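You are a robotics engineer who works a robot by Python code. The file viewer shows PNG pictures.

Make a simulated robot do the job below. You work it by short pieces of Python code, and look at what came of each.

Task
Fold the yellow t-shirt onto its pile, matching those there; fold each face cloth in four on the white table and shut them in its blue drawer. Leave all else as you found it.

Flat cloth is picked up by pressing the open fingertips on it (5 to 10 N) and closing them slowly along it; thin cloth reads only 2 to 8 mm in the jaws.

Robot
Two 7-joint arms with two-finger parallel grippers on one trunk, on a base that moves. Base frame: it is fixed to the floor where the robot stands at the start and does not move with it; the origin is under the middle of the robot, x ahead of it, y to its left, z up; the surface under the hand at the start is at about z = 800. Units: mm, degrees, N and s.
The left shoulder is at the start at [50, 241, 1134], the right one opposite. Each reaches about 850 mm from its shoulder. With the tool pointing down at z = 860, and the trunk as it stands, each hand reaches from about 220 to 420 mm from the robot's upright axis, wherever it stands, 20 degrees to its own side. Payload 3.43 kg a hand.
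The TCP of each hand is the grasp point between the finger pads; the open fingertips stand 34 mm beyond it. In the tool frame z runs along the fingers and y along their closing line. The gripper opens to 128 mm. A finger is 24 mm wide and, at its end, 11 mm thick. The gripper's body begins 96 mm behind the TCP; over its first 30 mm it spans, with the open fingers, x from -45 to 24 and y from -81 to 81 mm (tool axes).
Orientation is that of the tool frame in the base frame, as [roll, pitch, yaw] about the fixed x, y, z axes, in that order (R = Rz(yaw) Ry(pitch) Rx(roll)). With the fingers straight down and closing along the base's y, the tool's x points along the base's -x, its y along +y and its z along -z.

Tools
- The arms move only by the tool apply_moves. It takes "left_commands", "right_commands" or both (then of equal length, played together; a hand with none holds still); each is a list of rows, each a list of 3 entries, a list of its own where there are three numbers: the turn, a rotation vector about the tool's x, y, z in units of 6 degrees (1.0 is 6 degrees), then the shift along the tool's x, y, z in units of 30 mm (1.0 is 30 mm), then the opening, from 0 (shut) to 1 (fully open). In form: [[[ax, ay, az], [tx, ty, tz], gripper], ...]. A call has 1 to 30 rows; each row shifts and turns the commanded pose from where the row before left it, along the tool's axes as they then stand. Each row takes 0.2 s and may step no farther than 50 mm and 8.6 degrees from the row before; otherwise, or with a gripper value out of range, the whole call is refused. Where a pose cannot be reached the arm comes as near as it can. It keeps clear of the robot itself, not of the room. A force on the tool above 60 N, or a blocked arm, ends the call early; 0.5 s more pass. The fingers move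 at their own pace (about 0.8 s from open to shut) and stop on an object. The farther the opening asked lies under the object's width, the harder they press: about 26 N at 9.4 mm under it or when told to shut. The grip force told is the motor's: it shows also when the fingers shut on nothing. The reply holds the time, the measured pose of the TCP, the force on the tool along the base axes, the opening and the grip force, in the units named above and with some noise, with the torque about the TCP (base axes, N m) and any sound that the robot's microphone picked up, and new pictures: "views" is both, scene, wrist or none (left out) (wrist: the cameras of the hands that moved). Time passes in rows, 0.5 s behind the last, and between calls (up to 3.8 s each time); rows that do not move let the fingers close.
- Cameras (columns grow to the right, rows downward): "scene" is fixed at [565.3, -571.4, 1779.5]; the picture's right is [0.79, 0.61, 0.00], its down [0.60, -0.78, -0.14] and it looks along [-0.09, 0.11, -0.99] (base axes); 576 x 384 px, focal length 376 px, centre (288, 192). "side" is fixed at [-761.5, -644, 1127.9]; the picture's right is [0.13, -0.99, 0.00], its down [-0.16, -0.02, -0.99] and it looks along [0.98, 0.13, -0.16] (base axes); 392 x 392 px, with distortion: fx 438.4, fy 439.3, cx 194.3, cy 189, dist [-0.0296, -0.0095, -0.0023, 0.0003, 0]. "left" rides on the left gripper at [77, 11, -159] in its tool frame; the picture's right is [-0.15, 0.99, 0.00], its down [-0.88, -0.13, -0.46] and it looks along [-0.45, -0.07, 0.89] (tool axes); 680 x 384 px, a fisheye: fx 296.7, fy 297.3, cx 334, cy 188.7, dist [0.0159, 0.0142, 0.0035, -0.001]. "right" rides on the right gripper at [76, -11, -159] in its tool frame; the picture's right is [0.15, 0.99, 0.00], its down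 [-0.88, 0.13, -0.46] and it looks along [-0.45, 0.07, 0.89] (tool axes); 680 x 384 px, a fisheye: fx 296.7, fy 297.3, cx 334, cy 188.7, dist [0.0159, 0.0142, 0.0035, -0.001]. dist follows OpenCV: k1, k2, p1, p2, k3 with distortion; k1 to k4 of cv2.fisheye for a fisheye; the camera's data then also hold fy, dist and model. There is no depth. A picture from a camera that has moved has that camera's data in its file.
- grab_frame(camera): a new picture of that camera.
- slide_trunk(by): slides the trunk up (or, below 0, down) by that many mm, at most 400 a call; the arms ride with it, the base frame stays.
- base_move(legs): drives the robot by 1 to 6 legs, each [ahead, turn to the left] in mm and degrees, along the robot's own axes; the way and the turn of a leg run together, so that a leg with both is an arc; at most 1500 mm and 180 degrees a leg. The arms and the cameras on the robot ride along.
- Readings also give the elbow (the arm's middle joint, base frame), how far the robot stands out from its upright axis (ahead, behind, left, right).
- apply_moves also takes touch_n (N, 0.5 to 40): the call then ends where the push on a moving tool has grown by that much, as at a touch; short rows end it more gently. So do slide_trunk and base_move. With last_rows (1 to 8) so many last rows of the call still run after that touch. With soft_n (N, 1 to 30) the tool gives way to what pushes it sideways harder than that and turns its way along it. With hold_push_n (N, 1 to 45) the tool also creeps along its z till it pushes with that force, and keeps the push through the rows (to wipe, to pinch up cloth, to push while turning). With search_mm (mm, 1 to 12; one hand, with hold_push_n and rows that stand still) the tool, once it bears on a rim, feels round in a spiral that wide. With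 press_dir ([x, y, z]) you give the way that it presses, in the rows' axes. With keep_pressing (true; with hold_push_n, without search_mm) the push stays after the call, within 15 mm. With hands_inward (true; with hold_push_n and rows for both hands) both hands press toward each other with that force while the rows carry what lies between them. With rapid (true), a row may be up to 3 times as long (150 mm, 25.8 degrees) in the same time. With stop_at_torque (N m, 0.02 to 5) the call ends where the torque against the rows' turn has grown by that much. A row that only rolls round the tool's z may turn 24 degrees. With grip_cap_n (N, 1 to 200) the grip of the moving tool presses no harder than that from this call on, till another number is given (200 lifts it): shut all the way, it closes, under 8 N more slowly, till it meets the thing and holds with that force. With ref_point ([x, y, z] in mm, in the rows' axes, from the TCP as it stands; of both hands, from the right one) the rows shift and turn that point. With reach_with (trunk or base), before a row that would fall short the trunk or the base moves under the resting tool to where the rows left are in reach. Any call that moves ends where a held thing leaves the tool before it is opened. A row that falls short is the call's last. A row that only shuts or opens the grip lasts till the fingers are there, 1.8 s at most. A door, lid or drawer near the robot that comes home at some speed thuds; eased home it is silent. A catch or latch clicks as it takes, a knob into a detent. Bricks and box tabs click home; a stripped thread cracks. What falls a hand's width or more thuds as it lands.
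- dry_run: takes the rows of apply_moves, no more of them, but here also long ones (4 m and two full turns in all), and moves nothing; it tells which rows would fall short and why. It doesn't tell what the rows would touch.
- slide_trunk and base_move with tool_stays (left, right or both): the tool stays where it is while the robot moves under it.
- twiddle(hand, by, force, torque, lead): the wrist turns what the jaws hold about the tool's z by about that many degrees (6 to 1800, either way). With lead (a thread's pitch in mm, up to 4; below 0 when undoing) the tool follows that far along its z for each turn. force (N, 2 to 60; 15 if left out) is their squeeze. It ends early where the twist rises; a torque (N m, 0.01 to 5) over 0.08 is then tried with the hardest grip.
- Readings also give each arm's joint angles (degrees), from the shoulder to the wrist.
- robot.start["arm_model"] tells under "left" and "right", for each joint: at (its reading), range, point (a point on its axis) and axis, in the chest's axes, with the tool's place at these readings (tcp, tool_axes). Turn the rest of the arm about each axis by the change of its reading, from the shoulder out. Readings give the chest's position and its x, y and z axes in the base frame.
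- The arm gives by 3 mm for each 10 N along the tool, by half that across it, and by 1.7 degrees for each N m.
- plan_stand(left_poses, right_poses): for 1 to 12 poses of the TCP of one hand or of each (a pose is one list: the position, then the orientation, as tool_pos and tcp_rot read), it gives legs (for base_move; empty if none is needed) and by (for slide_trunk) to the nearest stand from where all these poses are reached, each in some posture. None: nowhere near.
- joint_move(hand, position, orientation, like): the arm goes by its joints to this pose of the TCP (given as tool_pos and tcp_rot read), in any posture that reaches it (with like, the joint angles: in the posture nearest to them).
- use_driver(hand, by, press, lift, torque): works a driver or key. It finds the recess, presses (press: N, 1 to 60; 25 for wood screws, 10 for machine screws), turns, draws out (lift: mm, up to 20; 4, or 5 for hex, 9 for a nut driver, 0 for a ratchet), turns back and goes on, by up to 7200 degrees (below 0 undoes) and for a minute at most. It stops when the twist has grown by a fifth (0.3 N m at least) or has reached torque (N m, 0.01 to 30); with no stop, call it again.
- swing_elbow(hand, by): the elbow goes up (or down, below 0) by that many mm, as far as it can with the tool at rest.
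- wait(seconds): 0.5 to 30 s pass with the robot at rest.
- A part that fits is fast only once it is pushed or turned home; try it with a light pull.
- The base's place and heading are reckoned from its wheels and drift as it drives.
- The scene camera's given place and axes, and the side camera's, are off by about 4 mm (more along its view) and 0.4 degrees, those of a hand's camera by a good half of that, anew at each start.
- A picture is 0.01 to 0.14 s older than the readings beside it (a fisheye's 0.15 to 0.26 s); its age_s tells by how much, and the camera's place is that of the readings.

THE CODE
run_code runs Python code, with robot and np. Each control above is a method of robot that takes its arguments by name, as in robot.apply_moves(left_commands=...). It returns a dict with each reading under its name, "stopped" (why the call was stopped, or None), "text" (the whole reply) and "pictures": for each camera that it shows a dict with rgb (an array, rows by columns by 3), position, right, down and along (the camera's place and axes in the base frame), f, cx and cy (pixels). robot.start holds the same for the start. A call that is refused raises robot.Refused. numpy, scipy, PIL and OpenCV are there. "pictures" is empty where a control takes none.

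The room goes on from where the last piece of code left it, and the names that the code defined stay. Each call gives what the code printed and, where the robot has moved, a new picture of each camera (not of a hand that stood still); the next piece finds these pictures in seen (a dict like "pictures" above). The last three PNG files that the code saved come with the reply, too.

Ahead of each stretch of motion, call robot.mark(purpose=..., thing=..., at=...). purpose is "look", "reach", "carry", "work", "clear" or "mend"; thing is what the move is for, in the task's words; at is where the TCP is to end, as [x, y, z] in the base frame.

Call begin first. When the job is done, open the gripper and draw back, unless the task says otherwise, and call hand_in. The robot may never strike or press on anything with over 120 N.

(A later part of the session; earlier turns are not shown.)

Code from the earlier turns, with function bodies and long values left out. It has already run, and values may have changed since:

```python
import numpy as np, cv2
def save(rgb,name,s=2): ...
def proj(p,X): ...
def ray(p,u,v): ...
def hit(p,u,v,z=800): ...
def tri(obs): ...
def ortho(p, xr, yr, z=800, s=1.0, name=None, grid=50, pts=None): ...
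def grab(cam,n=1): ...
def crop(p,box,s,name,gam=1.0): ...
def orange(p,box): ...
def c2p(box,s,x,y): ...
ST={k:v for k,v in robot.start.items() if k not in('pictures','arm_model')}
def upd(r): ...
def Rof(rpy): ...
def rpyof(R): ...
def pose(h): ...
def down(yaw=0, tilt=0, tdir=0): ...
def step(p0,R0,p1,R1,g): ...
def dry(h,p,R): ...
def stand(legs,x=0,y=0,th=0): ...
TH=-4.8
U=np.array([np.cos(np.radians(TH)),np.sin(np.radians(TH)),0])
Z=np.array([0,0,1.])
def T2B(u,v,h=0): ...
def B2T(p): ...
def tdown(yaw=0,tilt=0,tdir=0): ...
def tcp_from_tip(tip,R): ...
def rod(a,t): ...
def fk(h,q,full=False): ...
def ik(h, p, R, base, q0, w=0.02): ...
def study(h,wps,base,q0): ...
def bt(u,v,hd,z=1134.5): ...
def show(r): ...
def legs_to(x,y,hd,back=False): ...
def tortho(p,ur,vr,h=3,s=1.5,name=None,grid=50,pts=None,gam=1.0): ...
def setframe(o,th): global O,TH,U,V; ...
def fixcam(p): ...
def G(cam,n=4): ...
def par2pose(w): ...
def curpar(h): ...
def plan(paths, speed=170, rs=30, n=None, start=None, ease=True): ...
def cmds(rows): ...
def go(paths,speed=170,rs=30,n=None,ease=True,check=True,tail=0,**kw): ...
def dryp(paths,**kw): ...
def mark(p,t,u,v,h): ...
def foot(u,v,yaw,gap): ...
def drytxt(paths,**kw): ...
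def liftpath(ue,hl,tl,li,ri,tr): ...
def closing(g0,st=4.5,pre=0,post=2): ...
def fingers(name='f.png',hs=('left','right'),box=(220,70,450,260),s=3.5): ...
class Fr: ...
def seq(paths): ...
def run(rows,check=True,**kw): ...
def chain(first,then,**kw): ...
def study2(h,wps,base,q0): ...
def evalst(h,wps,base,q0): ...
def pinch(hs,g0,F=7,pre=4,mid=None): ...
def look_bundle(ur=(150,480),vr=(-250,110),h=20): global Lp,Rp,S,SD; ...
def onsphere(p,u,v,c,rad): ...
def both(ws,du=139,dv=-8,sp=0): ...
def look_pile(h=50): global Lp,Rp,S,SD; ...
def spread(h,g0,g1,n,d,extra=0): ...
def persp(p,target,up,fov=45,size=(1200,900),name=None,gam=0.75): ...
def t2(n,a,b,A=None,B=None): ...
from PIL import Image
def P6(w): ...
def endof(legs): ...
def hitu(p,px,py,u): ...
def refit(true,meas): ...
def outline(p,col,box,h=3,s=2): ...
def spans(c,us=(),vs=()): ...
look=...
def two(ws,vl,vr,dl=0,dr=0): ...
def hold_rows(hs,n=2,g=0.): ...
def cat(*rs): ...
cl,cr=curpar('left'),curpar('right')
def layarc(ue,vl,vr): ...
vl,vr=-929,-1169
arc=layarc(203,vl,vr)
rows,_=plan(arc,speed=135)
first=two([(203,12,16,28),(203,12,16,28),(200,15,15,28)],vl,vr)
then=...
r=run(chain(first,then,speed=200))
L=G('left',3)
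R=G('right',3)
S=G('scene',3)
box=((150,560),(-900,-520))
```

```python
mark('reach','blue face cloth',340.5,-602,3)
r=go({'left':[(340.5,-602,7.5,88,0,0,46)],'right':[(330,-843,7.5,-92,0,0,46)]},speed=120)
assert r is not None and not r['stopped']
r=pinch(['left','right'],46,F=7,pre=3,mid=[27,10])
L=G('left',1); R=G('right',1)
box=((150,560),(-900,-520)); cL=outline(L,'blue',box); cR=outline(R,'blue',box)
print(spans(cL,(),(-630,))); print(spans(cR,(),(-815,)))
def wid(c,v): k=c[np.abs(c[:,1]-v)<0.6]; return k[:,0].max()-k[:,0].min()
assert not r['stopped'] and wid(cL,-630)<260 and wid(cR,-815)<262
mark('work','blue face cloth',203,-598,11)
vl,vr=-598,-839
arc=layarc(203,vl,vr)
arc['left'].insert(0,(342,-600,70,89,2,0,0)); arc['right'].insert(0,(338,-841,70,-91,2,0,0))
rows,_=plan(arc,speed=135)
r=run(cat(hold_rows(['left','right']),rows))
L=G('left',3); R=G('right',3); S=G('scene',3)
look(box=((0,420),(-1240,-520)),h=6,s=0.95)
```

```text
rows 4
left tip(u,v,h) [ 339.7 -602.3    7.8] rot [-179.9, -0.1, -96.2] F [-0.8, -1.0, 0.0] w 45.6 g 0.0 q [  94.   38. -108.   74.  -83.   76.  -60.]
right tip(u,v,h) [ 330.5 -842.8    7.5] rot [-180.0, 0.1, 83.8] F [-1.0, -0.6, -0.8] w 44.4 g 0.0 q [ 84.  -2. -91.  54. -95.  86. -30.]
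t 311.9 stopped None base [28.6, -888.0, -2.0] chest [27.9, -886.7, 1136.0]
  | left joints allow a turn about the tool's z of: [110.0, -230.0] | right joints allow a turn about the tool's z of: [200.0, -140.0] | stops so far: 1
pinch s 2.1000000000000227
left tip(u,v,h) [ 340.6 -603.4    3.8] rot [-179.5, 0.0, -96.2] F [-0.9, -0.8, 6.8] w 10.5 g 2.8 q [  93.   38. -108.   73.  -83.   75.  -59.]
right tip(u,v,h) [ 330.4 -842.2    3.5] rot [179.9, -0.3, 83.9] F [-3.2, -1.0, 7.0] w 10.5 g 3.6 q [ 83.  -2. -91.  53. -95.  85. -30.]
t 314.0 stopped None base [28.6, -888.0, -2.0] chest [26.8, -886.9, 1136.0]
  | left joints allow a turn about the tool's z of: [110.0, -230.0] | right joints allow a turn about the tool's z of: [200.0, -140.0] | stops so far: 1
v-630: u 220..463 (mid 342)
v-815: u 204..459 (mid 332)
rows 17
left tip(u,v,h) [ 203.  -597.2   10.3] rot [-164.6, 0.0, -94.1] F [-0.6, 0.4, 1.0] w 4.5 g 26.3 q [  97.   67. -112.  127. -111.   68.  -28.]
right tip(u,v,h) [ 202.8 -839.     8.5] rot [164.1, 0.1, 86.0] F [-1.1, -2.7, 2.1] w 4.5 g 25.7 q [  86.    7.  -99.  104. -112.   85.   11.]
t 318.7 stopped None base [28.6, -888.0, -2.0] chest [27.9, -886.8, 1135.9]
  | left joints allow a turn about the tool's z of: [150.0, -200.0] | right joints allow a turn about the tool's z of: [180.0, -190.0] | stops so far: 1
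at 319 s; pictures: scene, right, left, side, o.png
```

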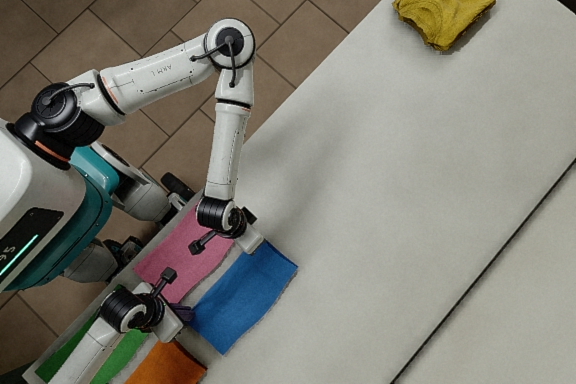

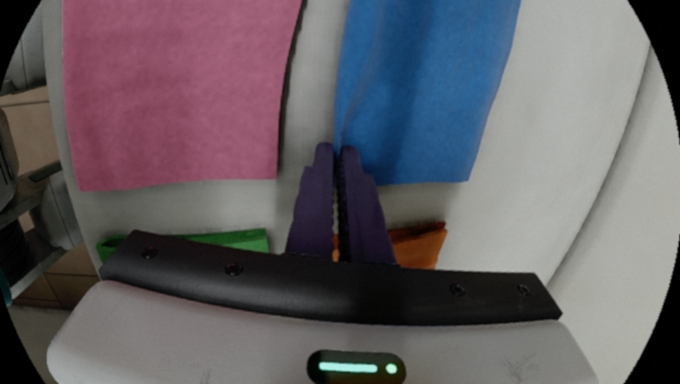

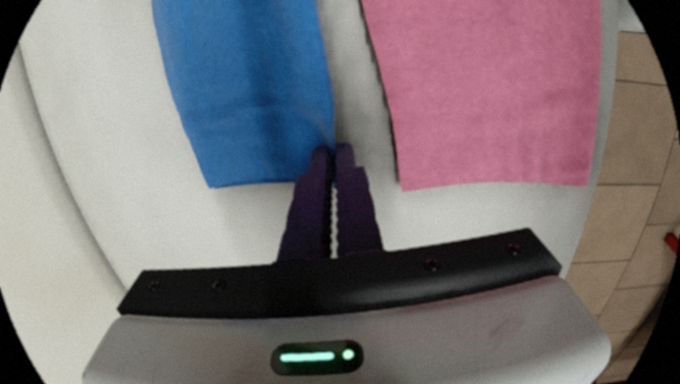

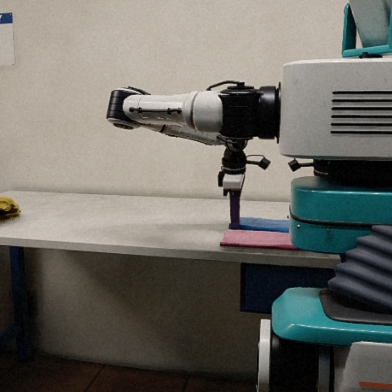

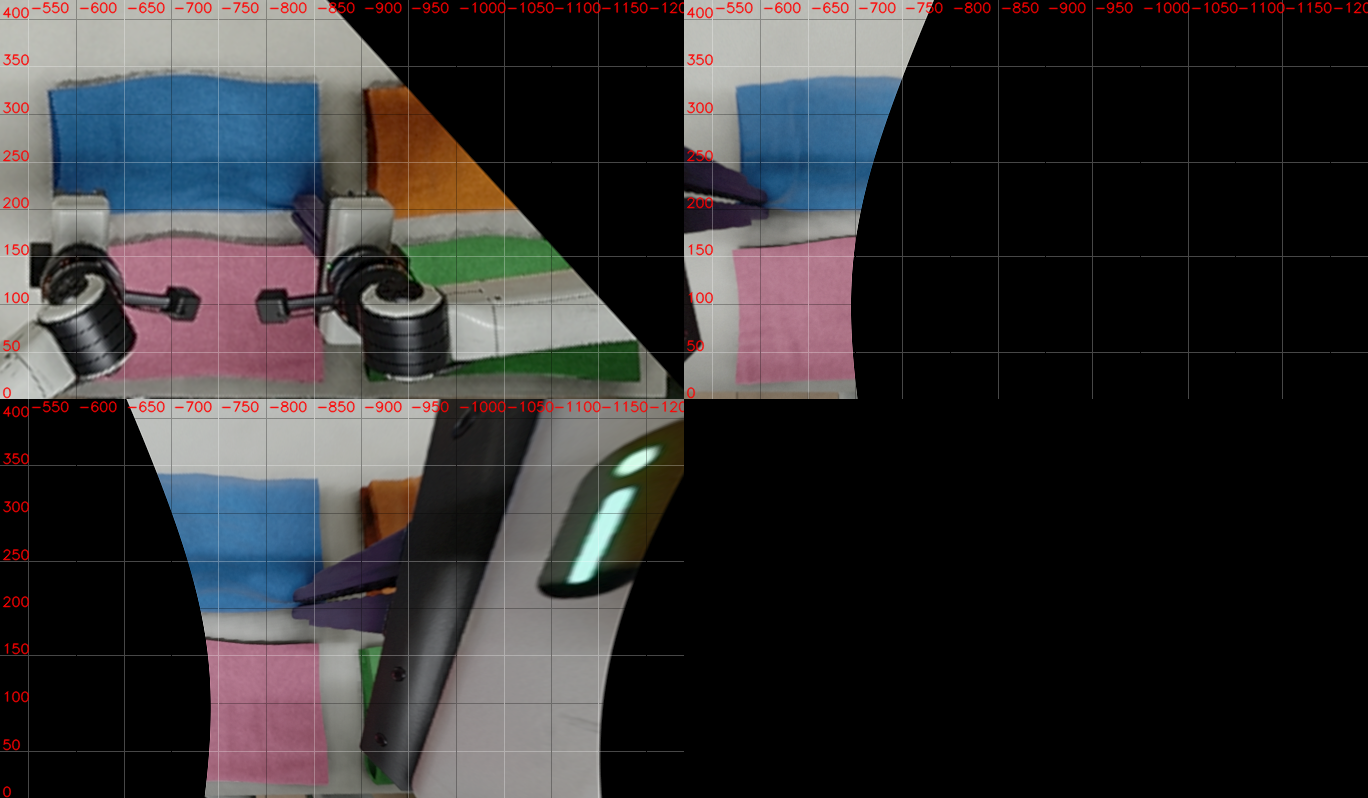

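```python
qL=ST['left_joint angles']; qR=ST['right_joint angles']
for su in (-370,-385):
    b=bt(su,-895,2.1); print(su)
    for yl,yr in((180,-180),(0,0)):
        print(' L',yl,evalst('left',[(96,-717,8,yl,0,0,0),(268,-717,8,yl,0,0,0)],b,qL),' R',evalst('right',[(96,-1045,8,yr,0,0,0),(268,-1048,8,yr,0,0,0)],b,qR))
    for v in(-645,-800): print(' L lay',v,evalst('left',[(135,v,150,90,6,0,0),(40,v,68,90,15,0,0),(-10,v,12,90,16,0,0),(-10,v,12,90,22,0,0),(-20,v,45,90,12,0,0)],b,qL))
    for v in(-1135,-980): print(' R lay',v,evalst('right',[(135,v,150,-90,6,0,0),(40,v,68,-90,15,0,0),(-10,v,12,-90,16,0,0),(-10,v,12,-90,22,0,0),(-20,v,45,-90,12,0,0)],b,qR))
```

```text
-370
 L 180   0/38   0/24  R   0/29   0/30
 L 0   0/38   0/12  R   0/32   0/20
 L lay -645   0/27   0/15   0/ 5   0/ 1   0/ 6
 L lay -800   0/27   0/23   0/14   0/10   0/14
 R lay -1135   0/19   0/11   0/ 2  12/ 0   0/ 2
 R lay -980   0/19   0/20   0/11   0/ 7   0/11
-385
 L 180   0/38   5/ 6  R   0/29   0/24
 L 0   0/37   5/ 2  R   0/32   0/14
 L lay -645   0/27   0/18   0/ 8   0/ 3   0/ 9
 L lay -800   0/27   0/26   0/16   0/12   0/17
 R lay -1135   0/19   0/14   0/ 5   0/ 0   0/ 5
 R lay -980   0/19   0/23   0/14   0/10   0/14
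at 319 s; pictures: none, as the robot has not moved
```

```python
mark('clear','blue face cloth',200,-598,45)
first=two([(203,12,16,28),(203,12,16,28),(200,15,15,28)],vl,vr)
then={'left':[(197,vl-2,45,92,10,0,36),(260,-711,70,180,0,0,56)],
      'right':[(197,vr-4,45,-92,10,0,36),(260,-1039,70,-180,0,0,56)]}
r=run(chain(first,then,speed=200,rs=40))
assert r is not None and not r['stopped']
LB=G('left',3); RB=G('right',3)
mark('reach','pink and green face cloths',97,-717,70)
r=upd(robot.base_move(legs=[[-163,0]])); show(r); print(endof([]))
L=G('left',3); R=G('right',3); S=G('scene',3)
look(box=((-40,420),(-1240,-520)),h=7,s=0.95)
a=tortho(LB,(100,420),(-900,-520),7,1.6,gam=0.8); b=tortho(RB,(100,420),(-1240,-860),7,1.6,gam=0.8); Image.fromarray(np.hstack([a,b])).save('a.png')
```

```text
rows 22
left tip(u,v,h) [ 260.1 -710.8   69.5] rot [-179.7, -0.2, -3.9] F [-0.7, 0.2, -0.2] w 56.4 g 0.0 q [ 103.   35. -106.   98.  -81.   80.   58.]
right tip(u,v,h) [  259.9 -1039.6    69.4] rot [179.9, -0.1, -4.3] F [-2.6, -1.6, -1.1] w 55.8 g 0.2 q [ 87.  39. -86. 101. -92.  93.  64.]
t 323.7 stopped None base [28.6, -888.0, -2.0] chest [28.0, -886.6, 1135.7]
  | left joints allow a turn about the tool's z of: [230.0, -130.0] | right joints allow a turn about the tool's z of: [110.0, -230.0] | stops so far: 1
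left tip(u,v,h) [  96.6 -716.8   69.8] rot [-179.7, -0.2, -4.2] F [-1.0, -0.5, 0.7] w 56.4 g 0.0 q [ 103.   36. -106.   98.  -81.   80.   58.]
right tip(u,v,h) [   96.  -1046.     70.2] rot [180.0, -0.1, -4.3] F [-0.3, -0.2, -0.4] w 55.8 g 0.0 q [ 87.  39. -86. 100. -92.  93.  63.]
t 325.4 stopped None base [-132.6, -877.4, -2.2] chest [-136.0, -880.3, 1135.7]
  | stops so far: 1
[-370.5 -889.7    1.9]
at 325 s; pictures: scene, right, left, side, o.png, a.png
```

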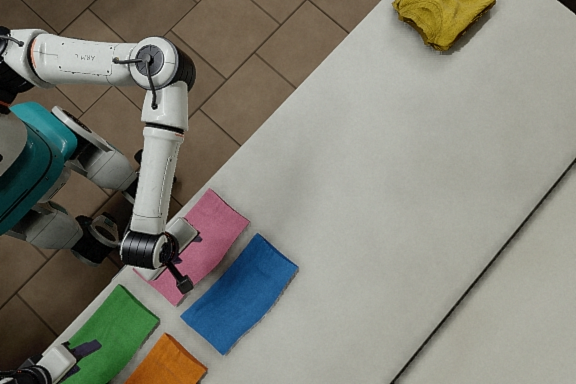

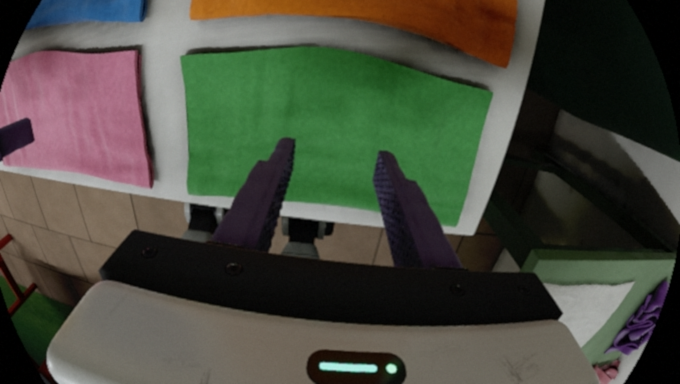

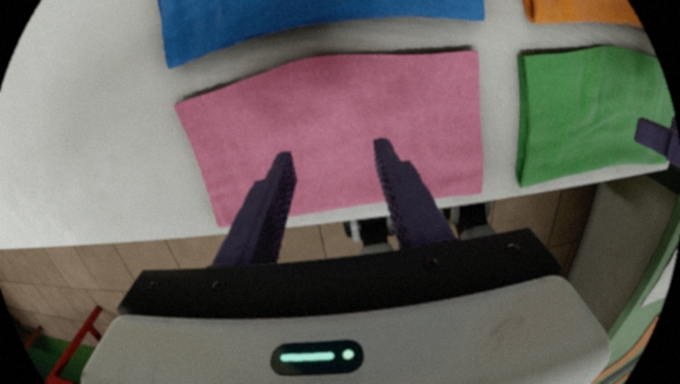

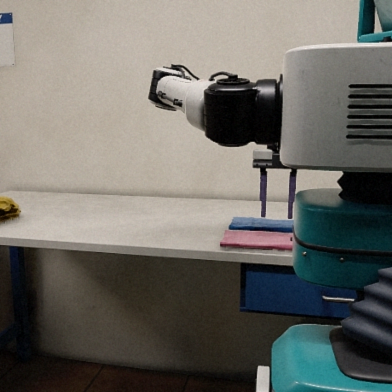

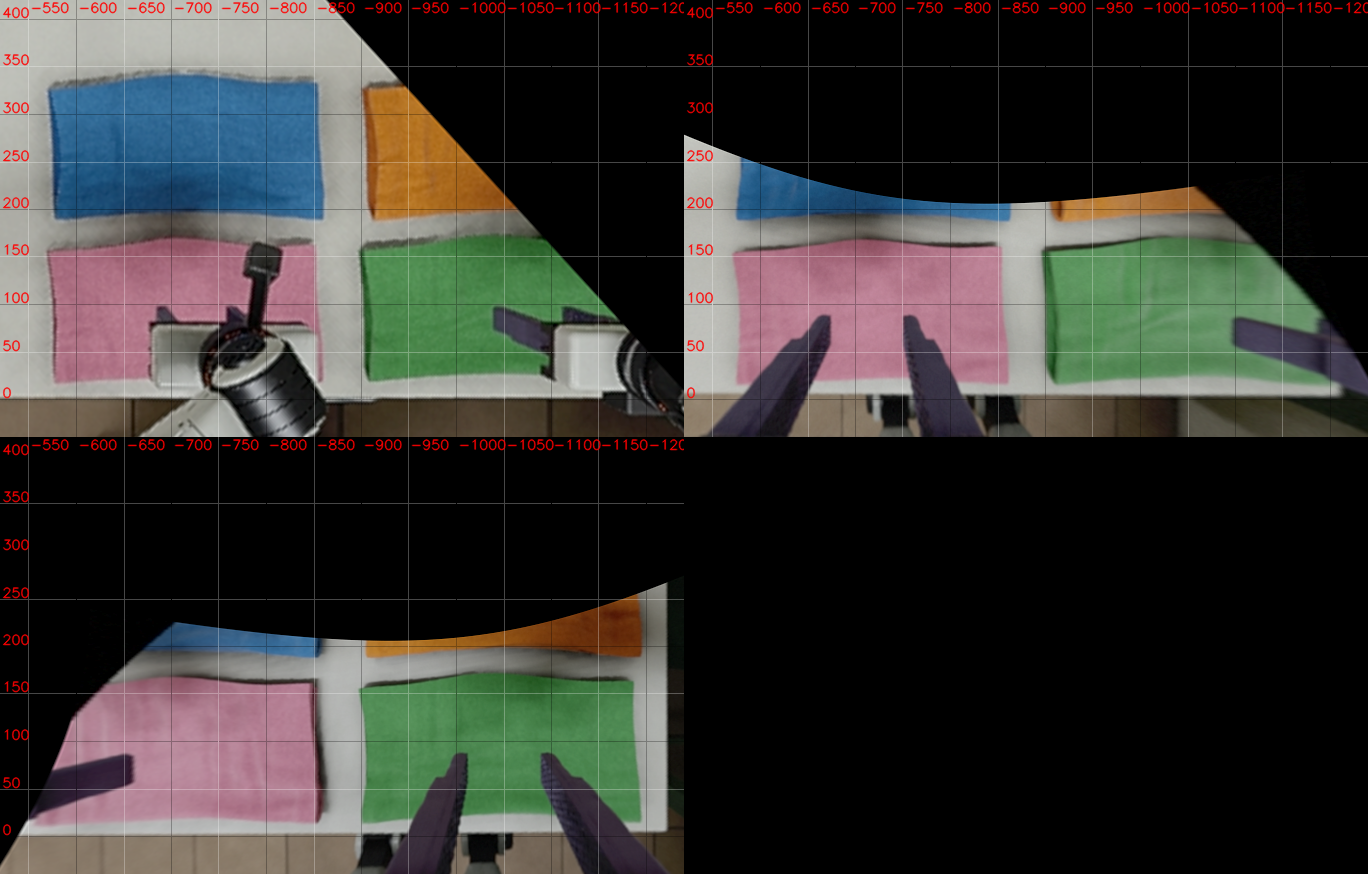

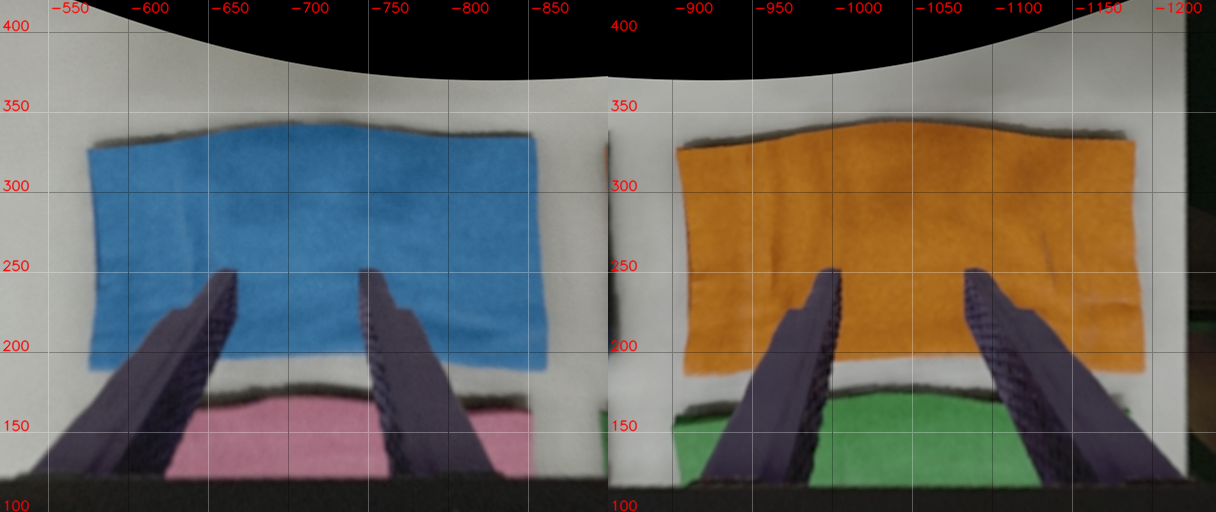

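```python
mark('reach','pink face cloth',97,-716,6)
r=go({'left':[(97,-716,12,181,0,0,56)]},speed=120)
assert r is not None and not r['stopped']
r=pinch(['left'],56,F=9,pre=3,mid=[36,18])
L=G('left',3); R=G('right',3); S=G('scene',3); D=G('side',4)
a=crop(L,(200,40,470,260),4,'c.png',0.7); crop(D,(205,190,305,260),10,'d.png',0.7)
look(box=((-40,240),(-900,-540)),h=7,s=1.6)
```

```text
rows 5
left tip(u,v,h) [  96.7 -715.9   12.1] rot [-179.7, 0.0, -3.3] F [-1.1, -1.7, 0.7] w 56.4 g 0.1 q [  97.   35. -109.   96.  -86.   75.   59.]
right tip(u,v,h) [   95.6 -1045.9    69.9] rot [180.0, -0.1, -4.3] F [-0.3, -0.2, -0.2] w 55.8 g 0.1 q [ 87.  39. -86. 100. -92.  93.  63.]
t 327.2 stopped None base [-139.8, -881.3, -2.4] chest [-136.3, -880.3, 1135.7]
  | left joints allow a turn about the tool's z of: [230.0, -110.0] | stops so far: 1
pinch s 3.0
left tip(u,v,h) [  99.  -716.7    6.6] rot [179.8, -0.4, -3.2] F [-1.6, 0.5, 8.8] w 19.2 g 4.9 q [  96.   35. -109.   96.  -87.   74.   59.]
right tip(u,v,h) [   95.1 -1046.     70.2] rot [180.0, -0.1, -4.3] F [-0.3, -0.3, -0.1] w 55.8 g 0.1 q [ 87.  39. -86. 100. -92.  93.  63.]
t 330.2 stopped None base [-139.8, -881.3, -2.4] chest [-137.0, -880.5, 1135.7]
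  | left joints allow a turn about the tool's z of: [230.0, -110.0] | stops so far: 1
at 330 s; pictures: scene, left, side, c.png, d.png, o.png
```

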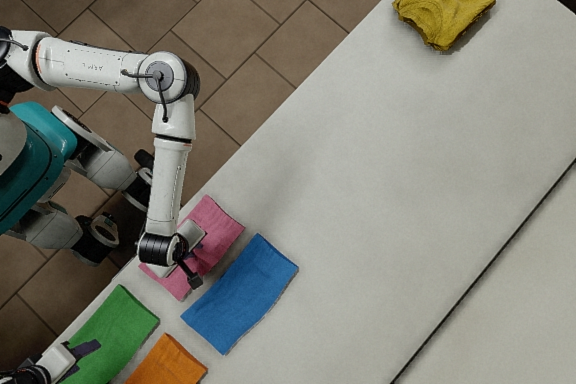

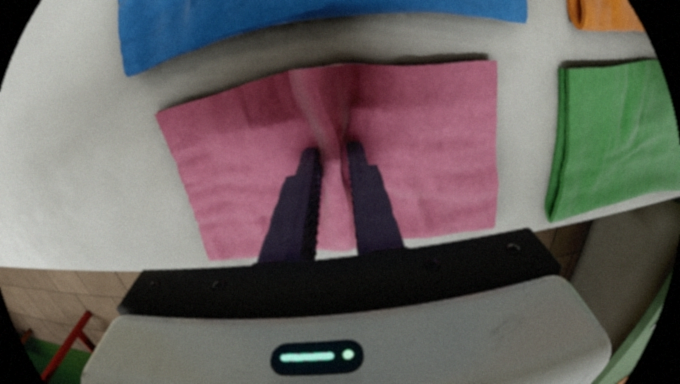

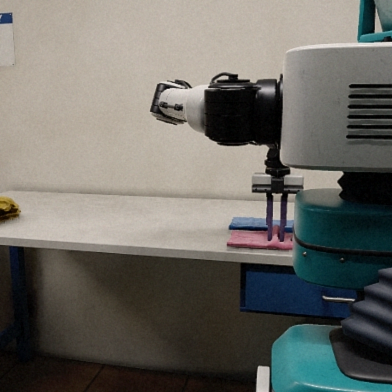

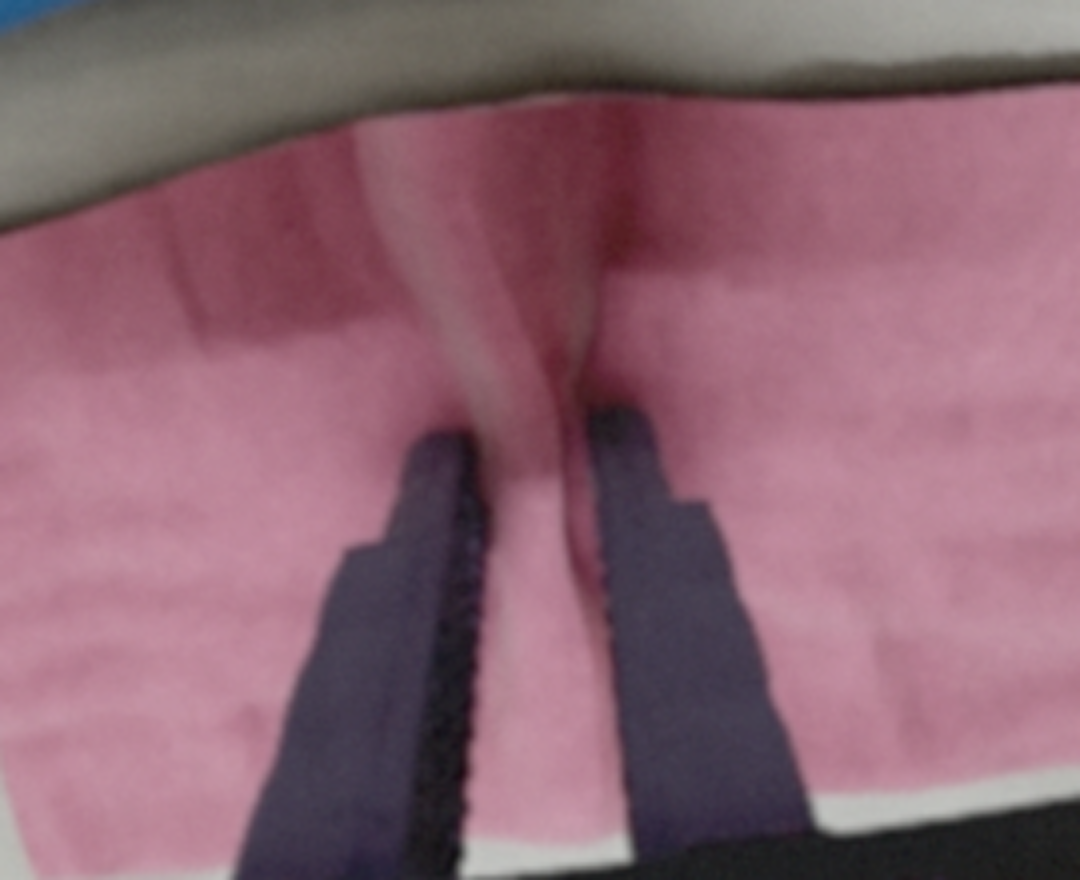

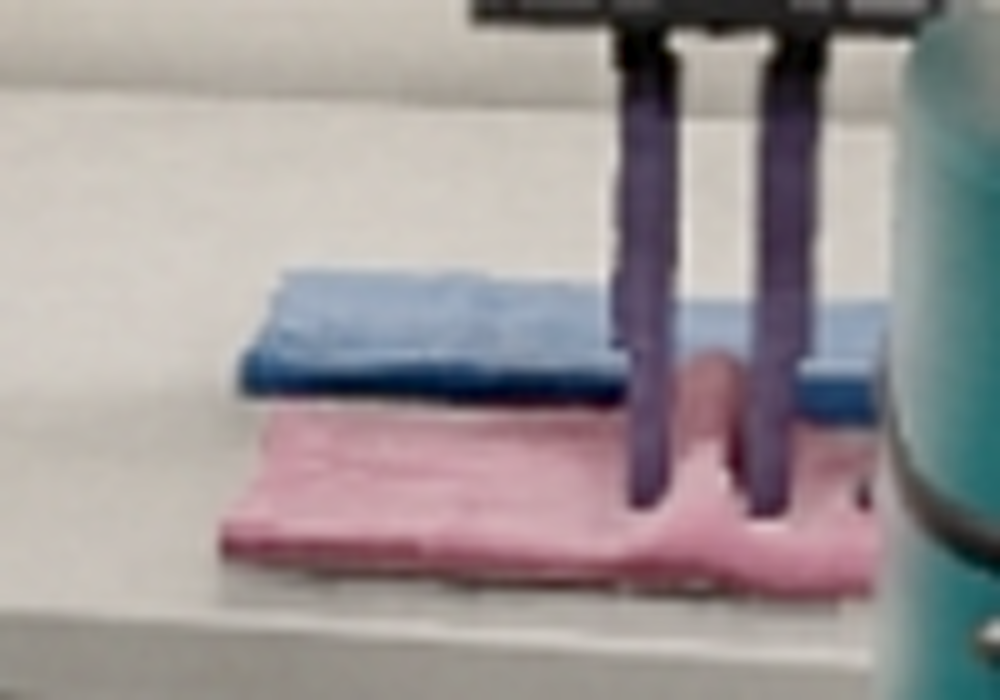

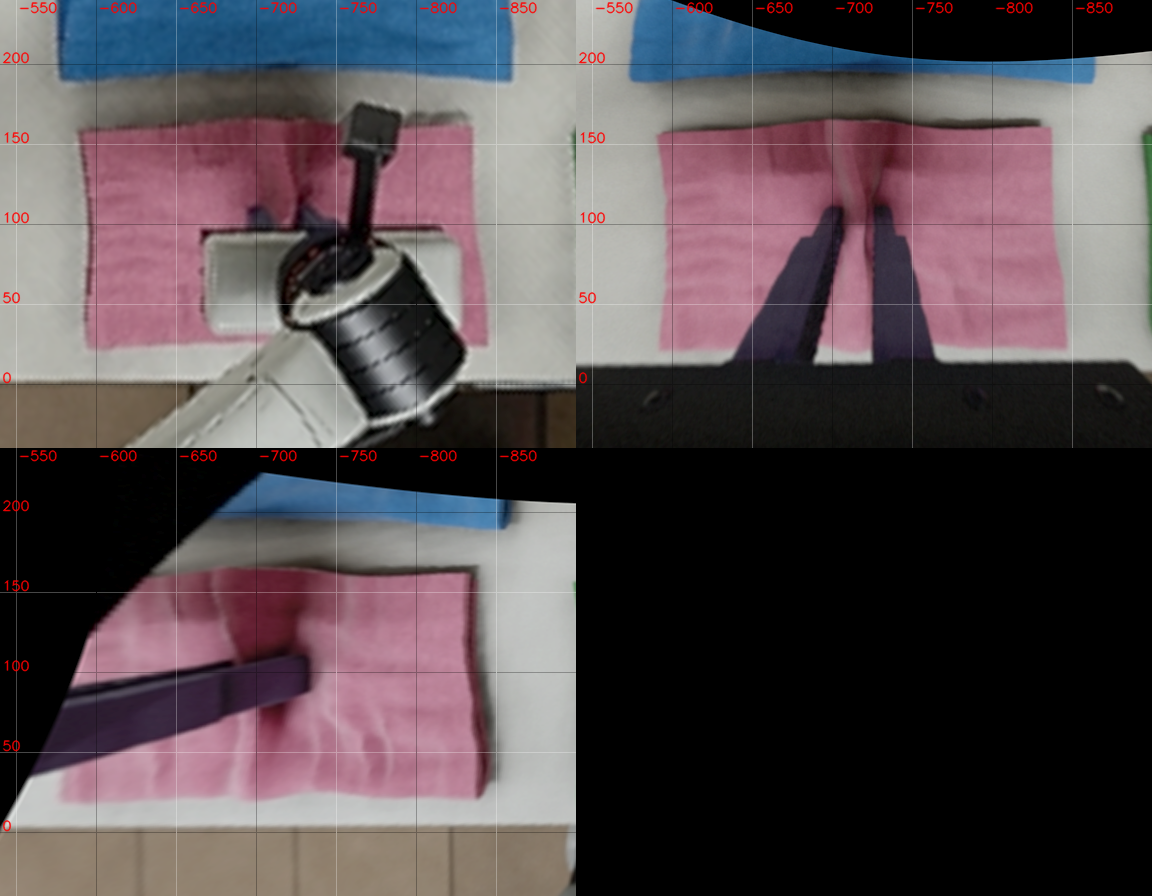

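```python
mark('work','pink face cloth',138,-650,150)
rows,_=plan({'left':[(101,-715,55,181,0,0,0),(112,-700,120,160,2,0,0),(138,-648,152,90,8,0,0)]},speed=130,rs=42)
r=run(cat(hold_rows(['left'],3),rows))
L=G('left',3); R=G('right',3); S=G('scene',3); D=G('side',4)
crop(D,(195,130,315,270),7,'d.png',0.7); crop(S,(130,150,290,310),6,'s.png',0.8)
a=persp(R,T2B(138,-648,80),Z,fov=45,size=(1000,750),name='a.png',gam=0.6)
```

```text
rows 22
left tip(u,v,h) [ 137.6 -647.1  146.3] rot [-172.3, 0.2, -94.0] F [-2.4, -0.5, -1.2] w 8.7 g 19.5 q [ 108.   45. -100.   96.  -83.   86.  -42.]
right tip(u,v,h) [   95.5 -1045.9    69.9] rot [180.0, 0.0, -4.3] F [-0.7, -0.2, -0.2] w 55.8 g 0.0 q [ 87.  39. -85. 100. -92.  93.  63.]
t 335.7 stopped None base [-139.8, -881.3, -2.4] chest [-136.2, -880.3, 1134.6]
  | left joints allow a turn about the tool's z of: [130.0, -210.0] | stops so far: 1
at 337 s; pictures: scene, left, side, d.png, s.png, a.png
```

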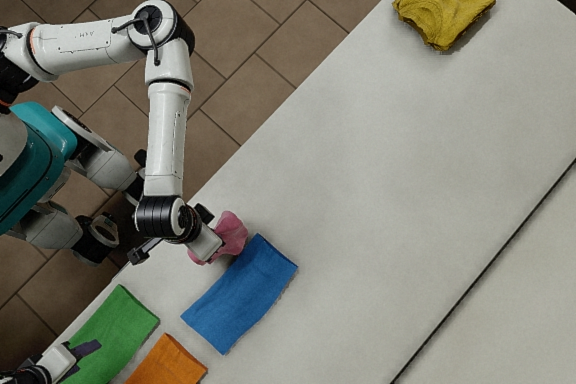

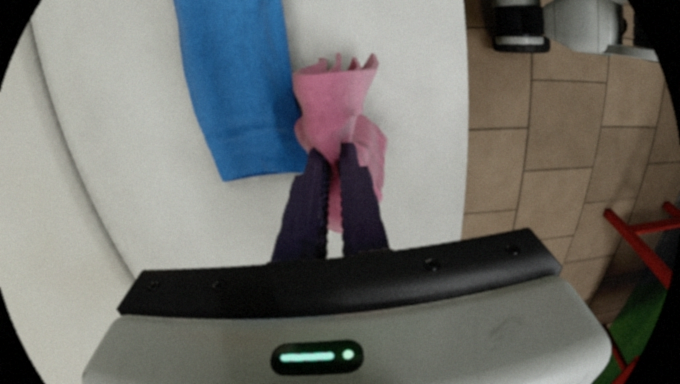

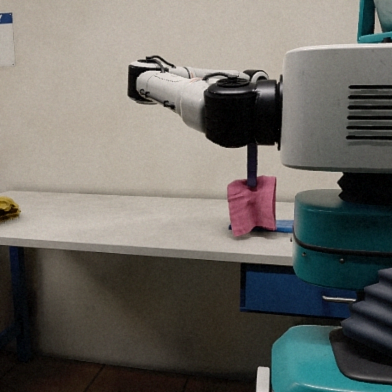

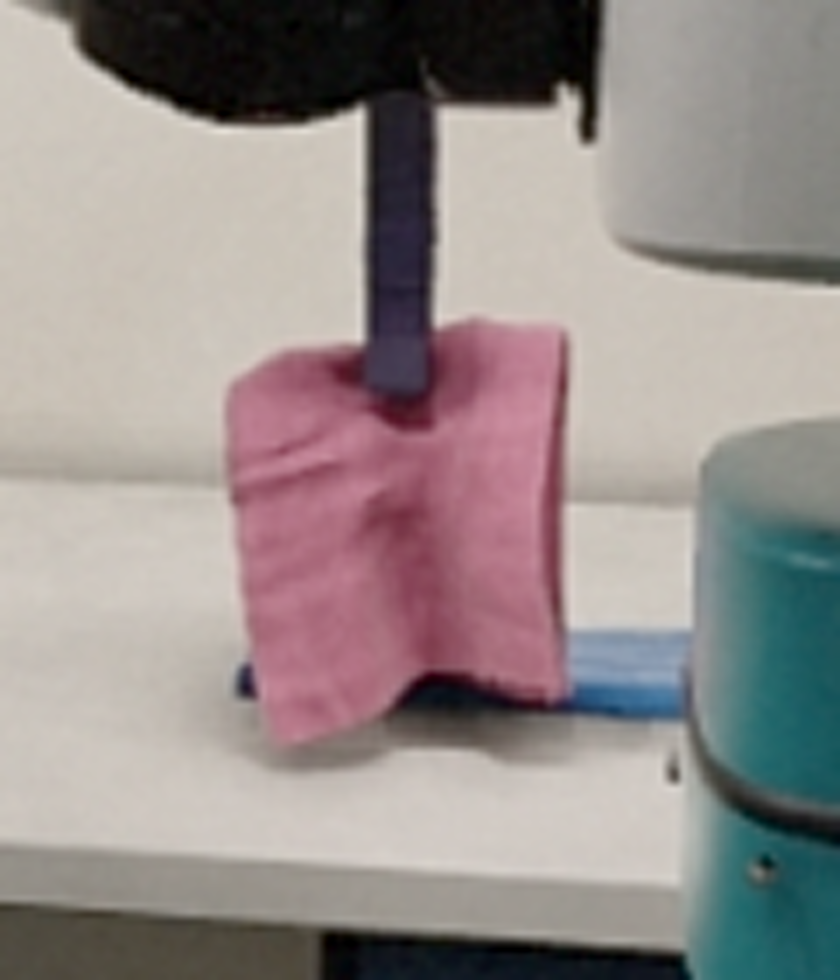

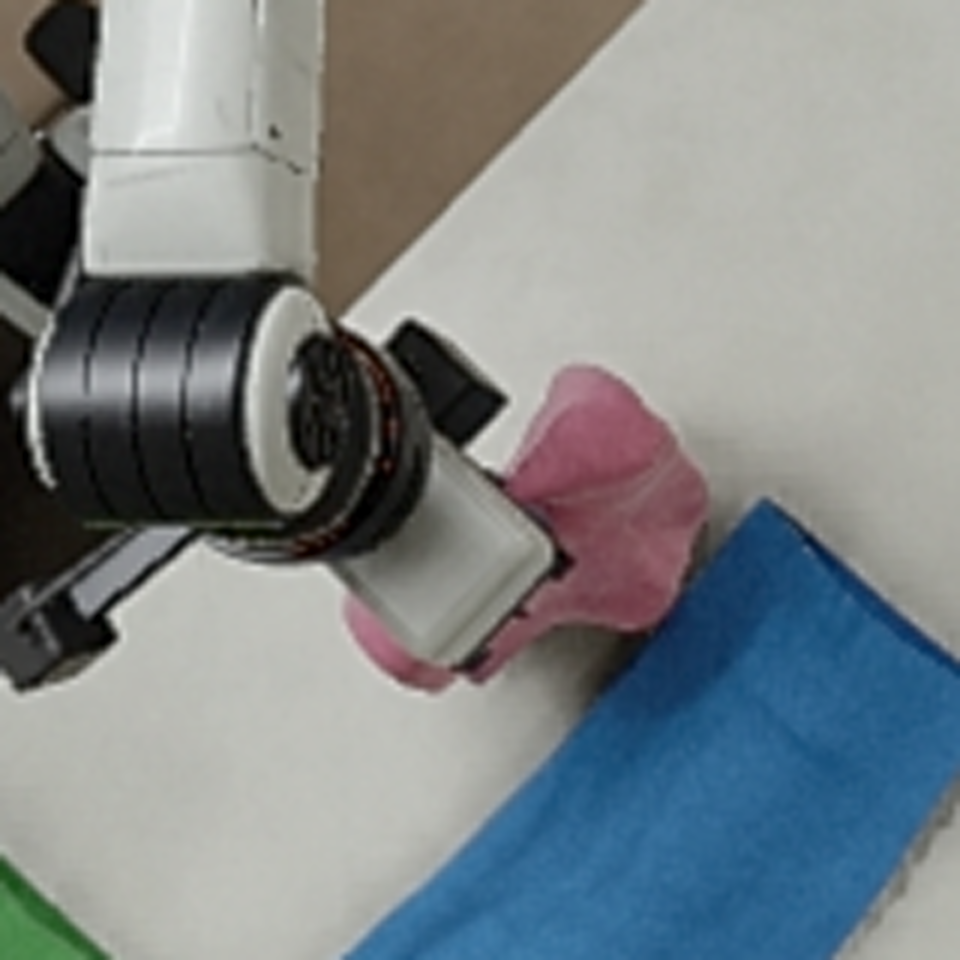

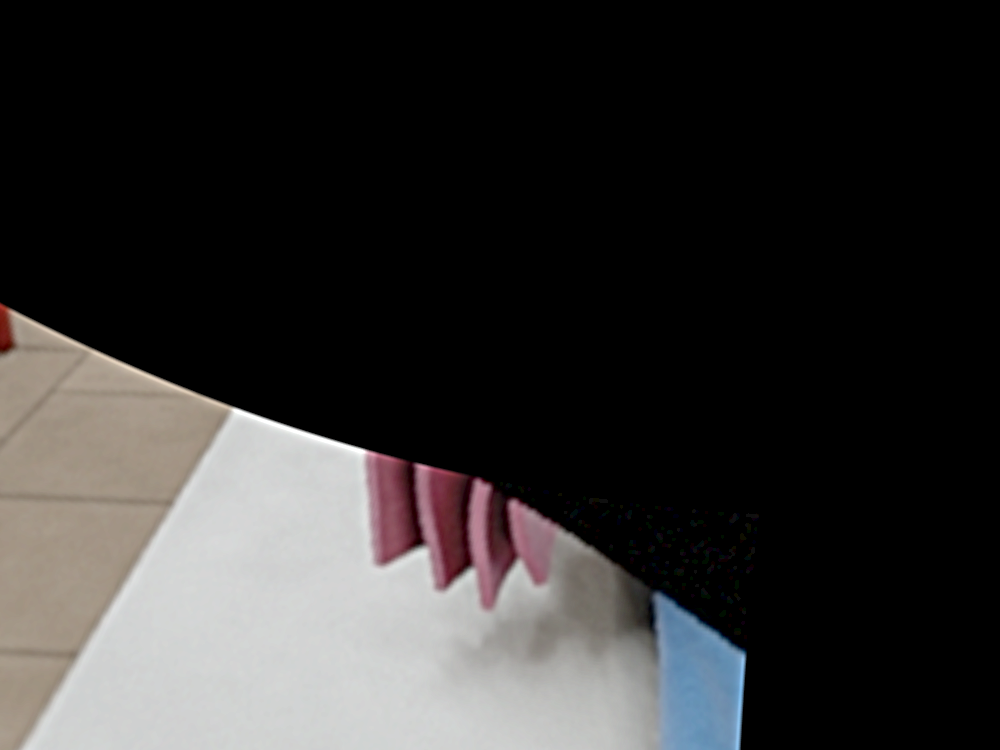

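```python
def lay2(v,yaw,ue=-7):
    return [(ue+135,v,134,yaw,16,0,0),(ue+102,v,114,yaw,24,0,0),(ue+58,v,78,yaw,25,0,0),(ue+20,v,38,yaw,22,0,0),(ue,v,17,yaw,20,0,0)]
mark('work','pink face cloth',-7,-647,13)
r=go({'left':lay2(-647,90)},speed=120,rs=30)
L=G('left',3); R=G('right',3); S=G('scene',3); D=G('side',4)
crop(D,(195,180,315,290),7,'d.png',0.7)
look(box=((-80,200),(-800,-500)),h=12,s=1.8)
a=persp(R,T2B(50,-648,10),Z,fov=35,size=(1000,600),name='a.png',gam=0.6)
```

```text
rows 11
left tip(u,v,h) [  -6.7 -647.5   17.7] rot [-160.0, -0.1, -93.9] F [-0.9, -0.4, 2.1] w 8.7 g 19.5 q [  94.   66. -112.  141. -123.   73.  -10.]
right tip(u,v,h) [   95.5 -1046.     69.8] rot [180.0, -0.1, -4.3] F [-0.5, 0.0, 0.1] w 55.8 g 0.0 q [ 87.  39. -86. 100. -92.  93.  63.]
t 339.8 stopped None base [-139.8, -881.3, -2.4] chest [-136.3, -880.4, 1137.3]
  | left joints allow a turn about the tool's z of: [170.0, -190.0] | stops so far: 1
at 340 s; pictures: scene, left, side, d.png, o.png, a.png
```

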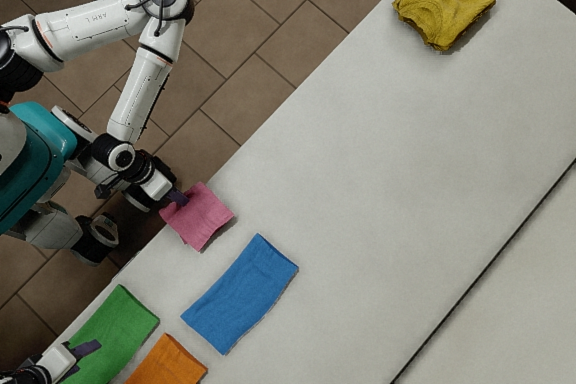

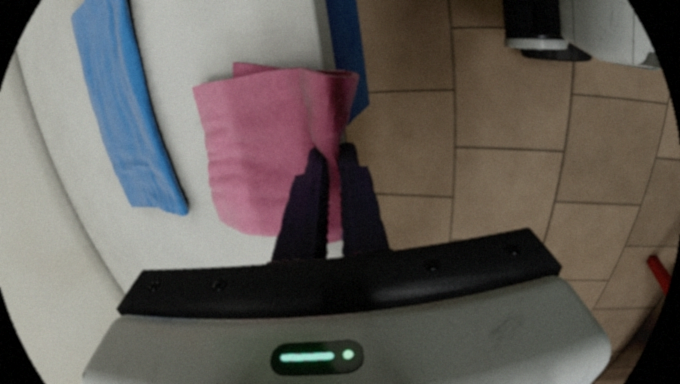

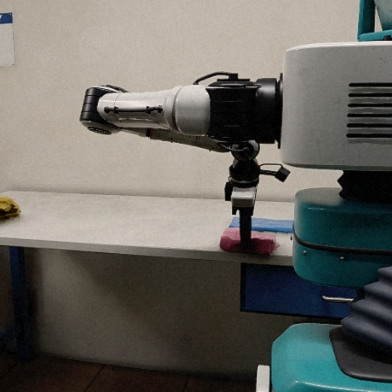

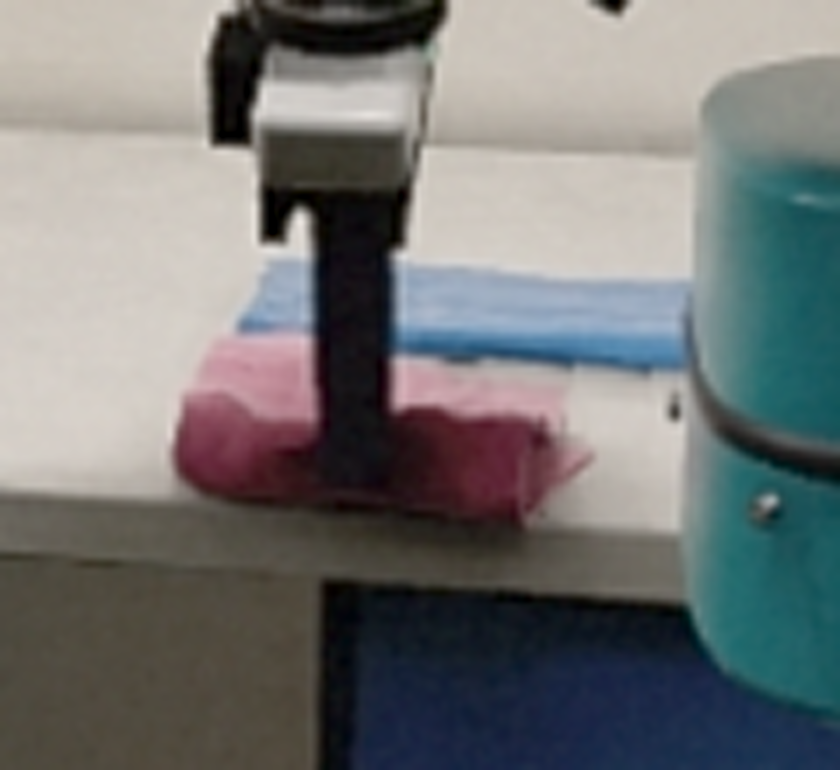

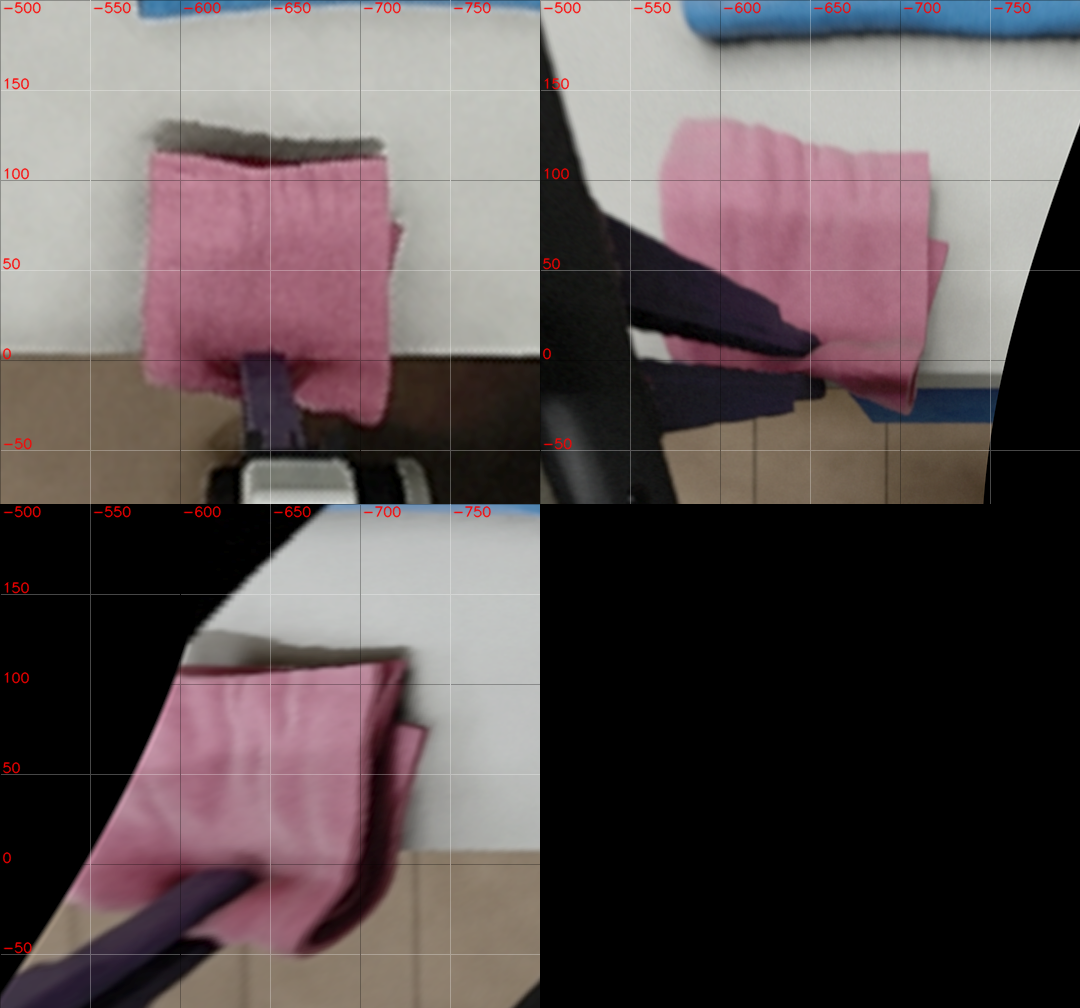

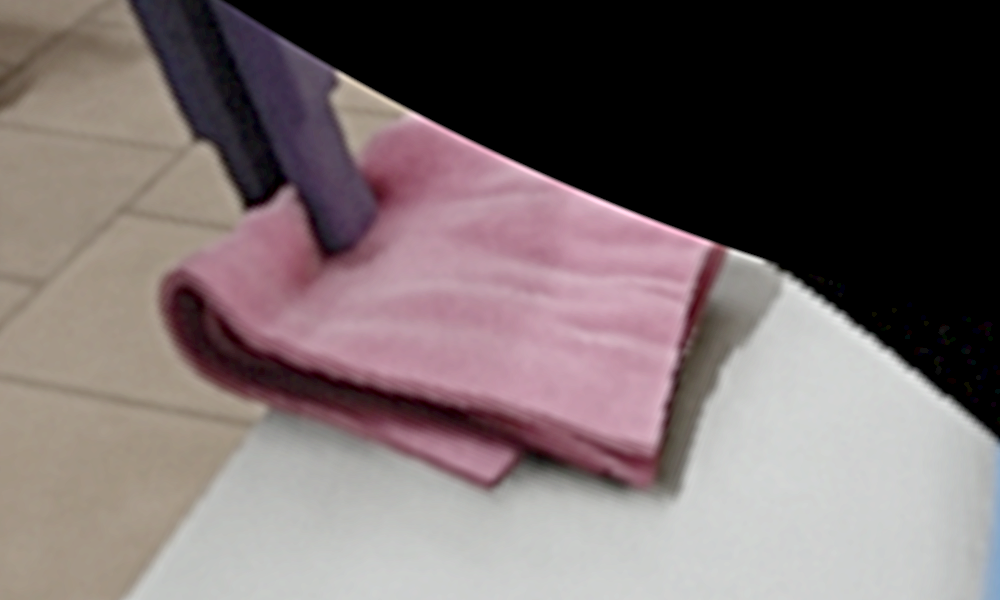

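```python
L=G('left',10); R=G('right',10); S=G('scene',10); D=G('side',10)
a=persp(R,T2B(60,-690,10),Z,fov=22,size=(1200,700),name='a.png',gam=0.55)
b=persp(S,T2B(50,-648,10),U,fov=14,size=(900,800),name='s.png',gam=0.6)
c=persp(L,T2B(60,-648,10),U,fov=60,size=(1000,900),name='c.png',gam=0.6)
```

```text
at 340 s; pictures: a.png, s.png, c.png
```

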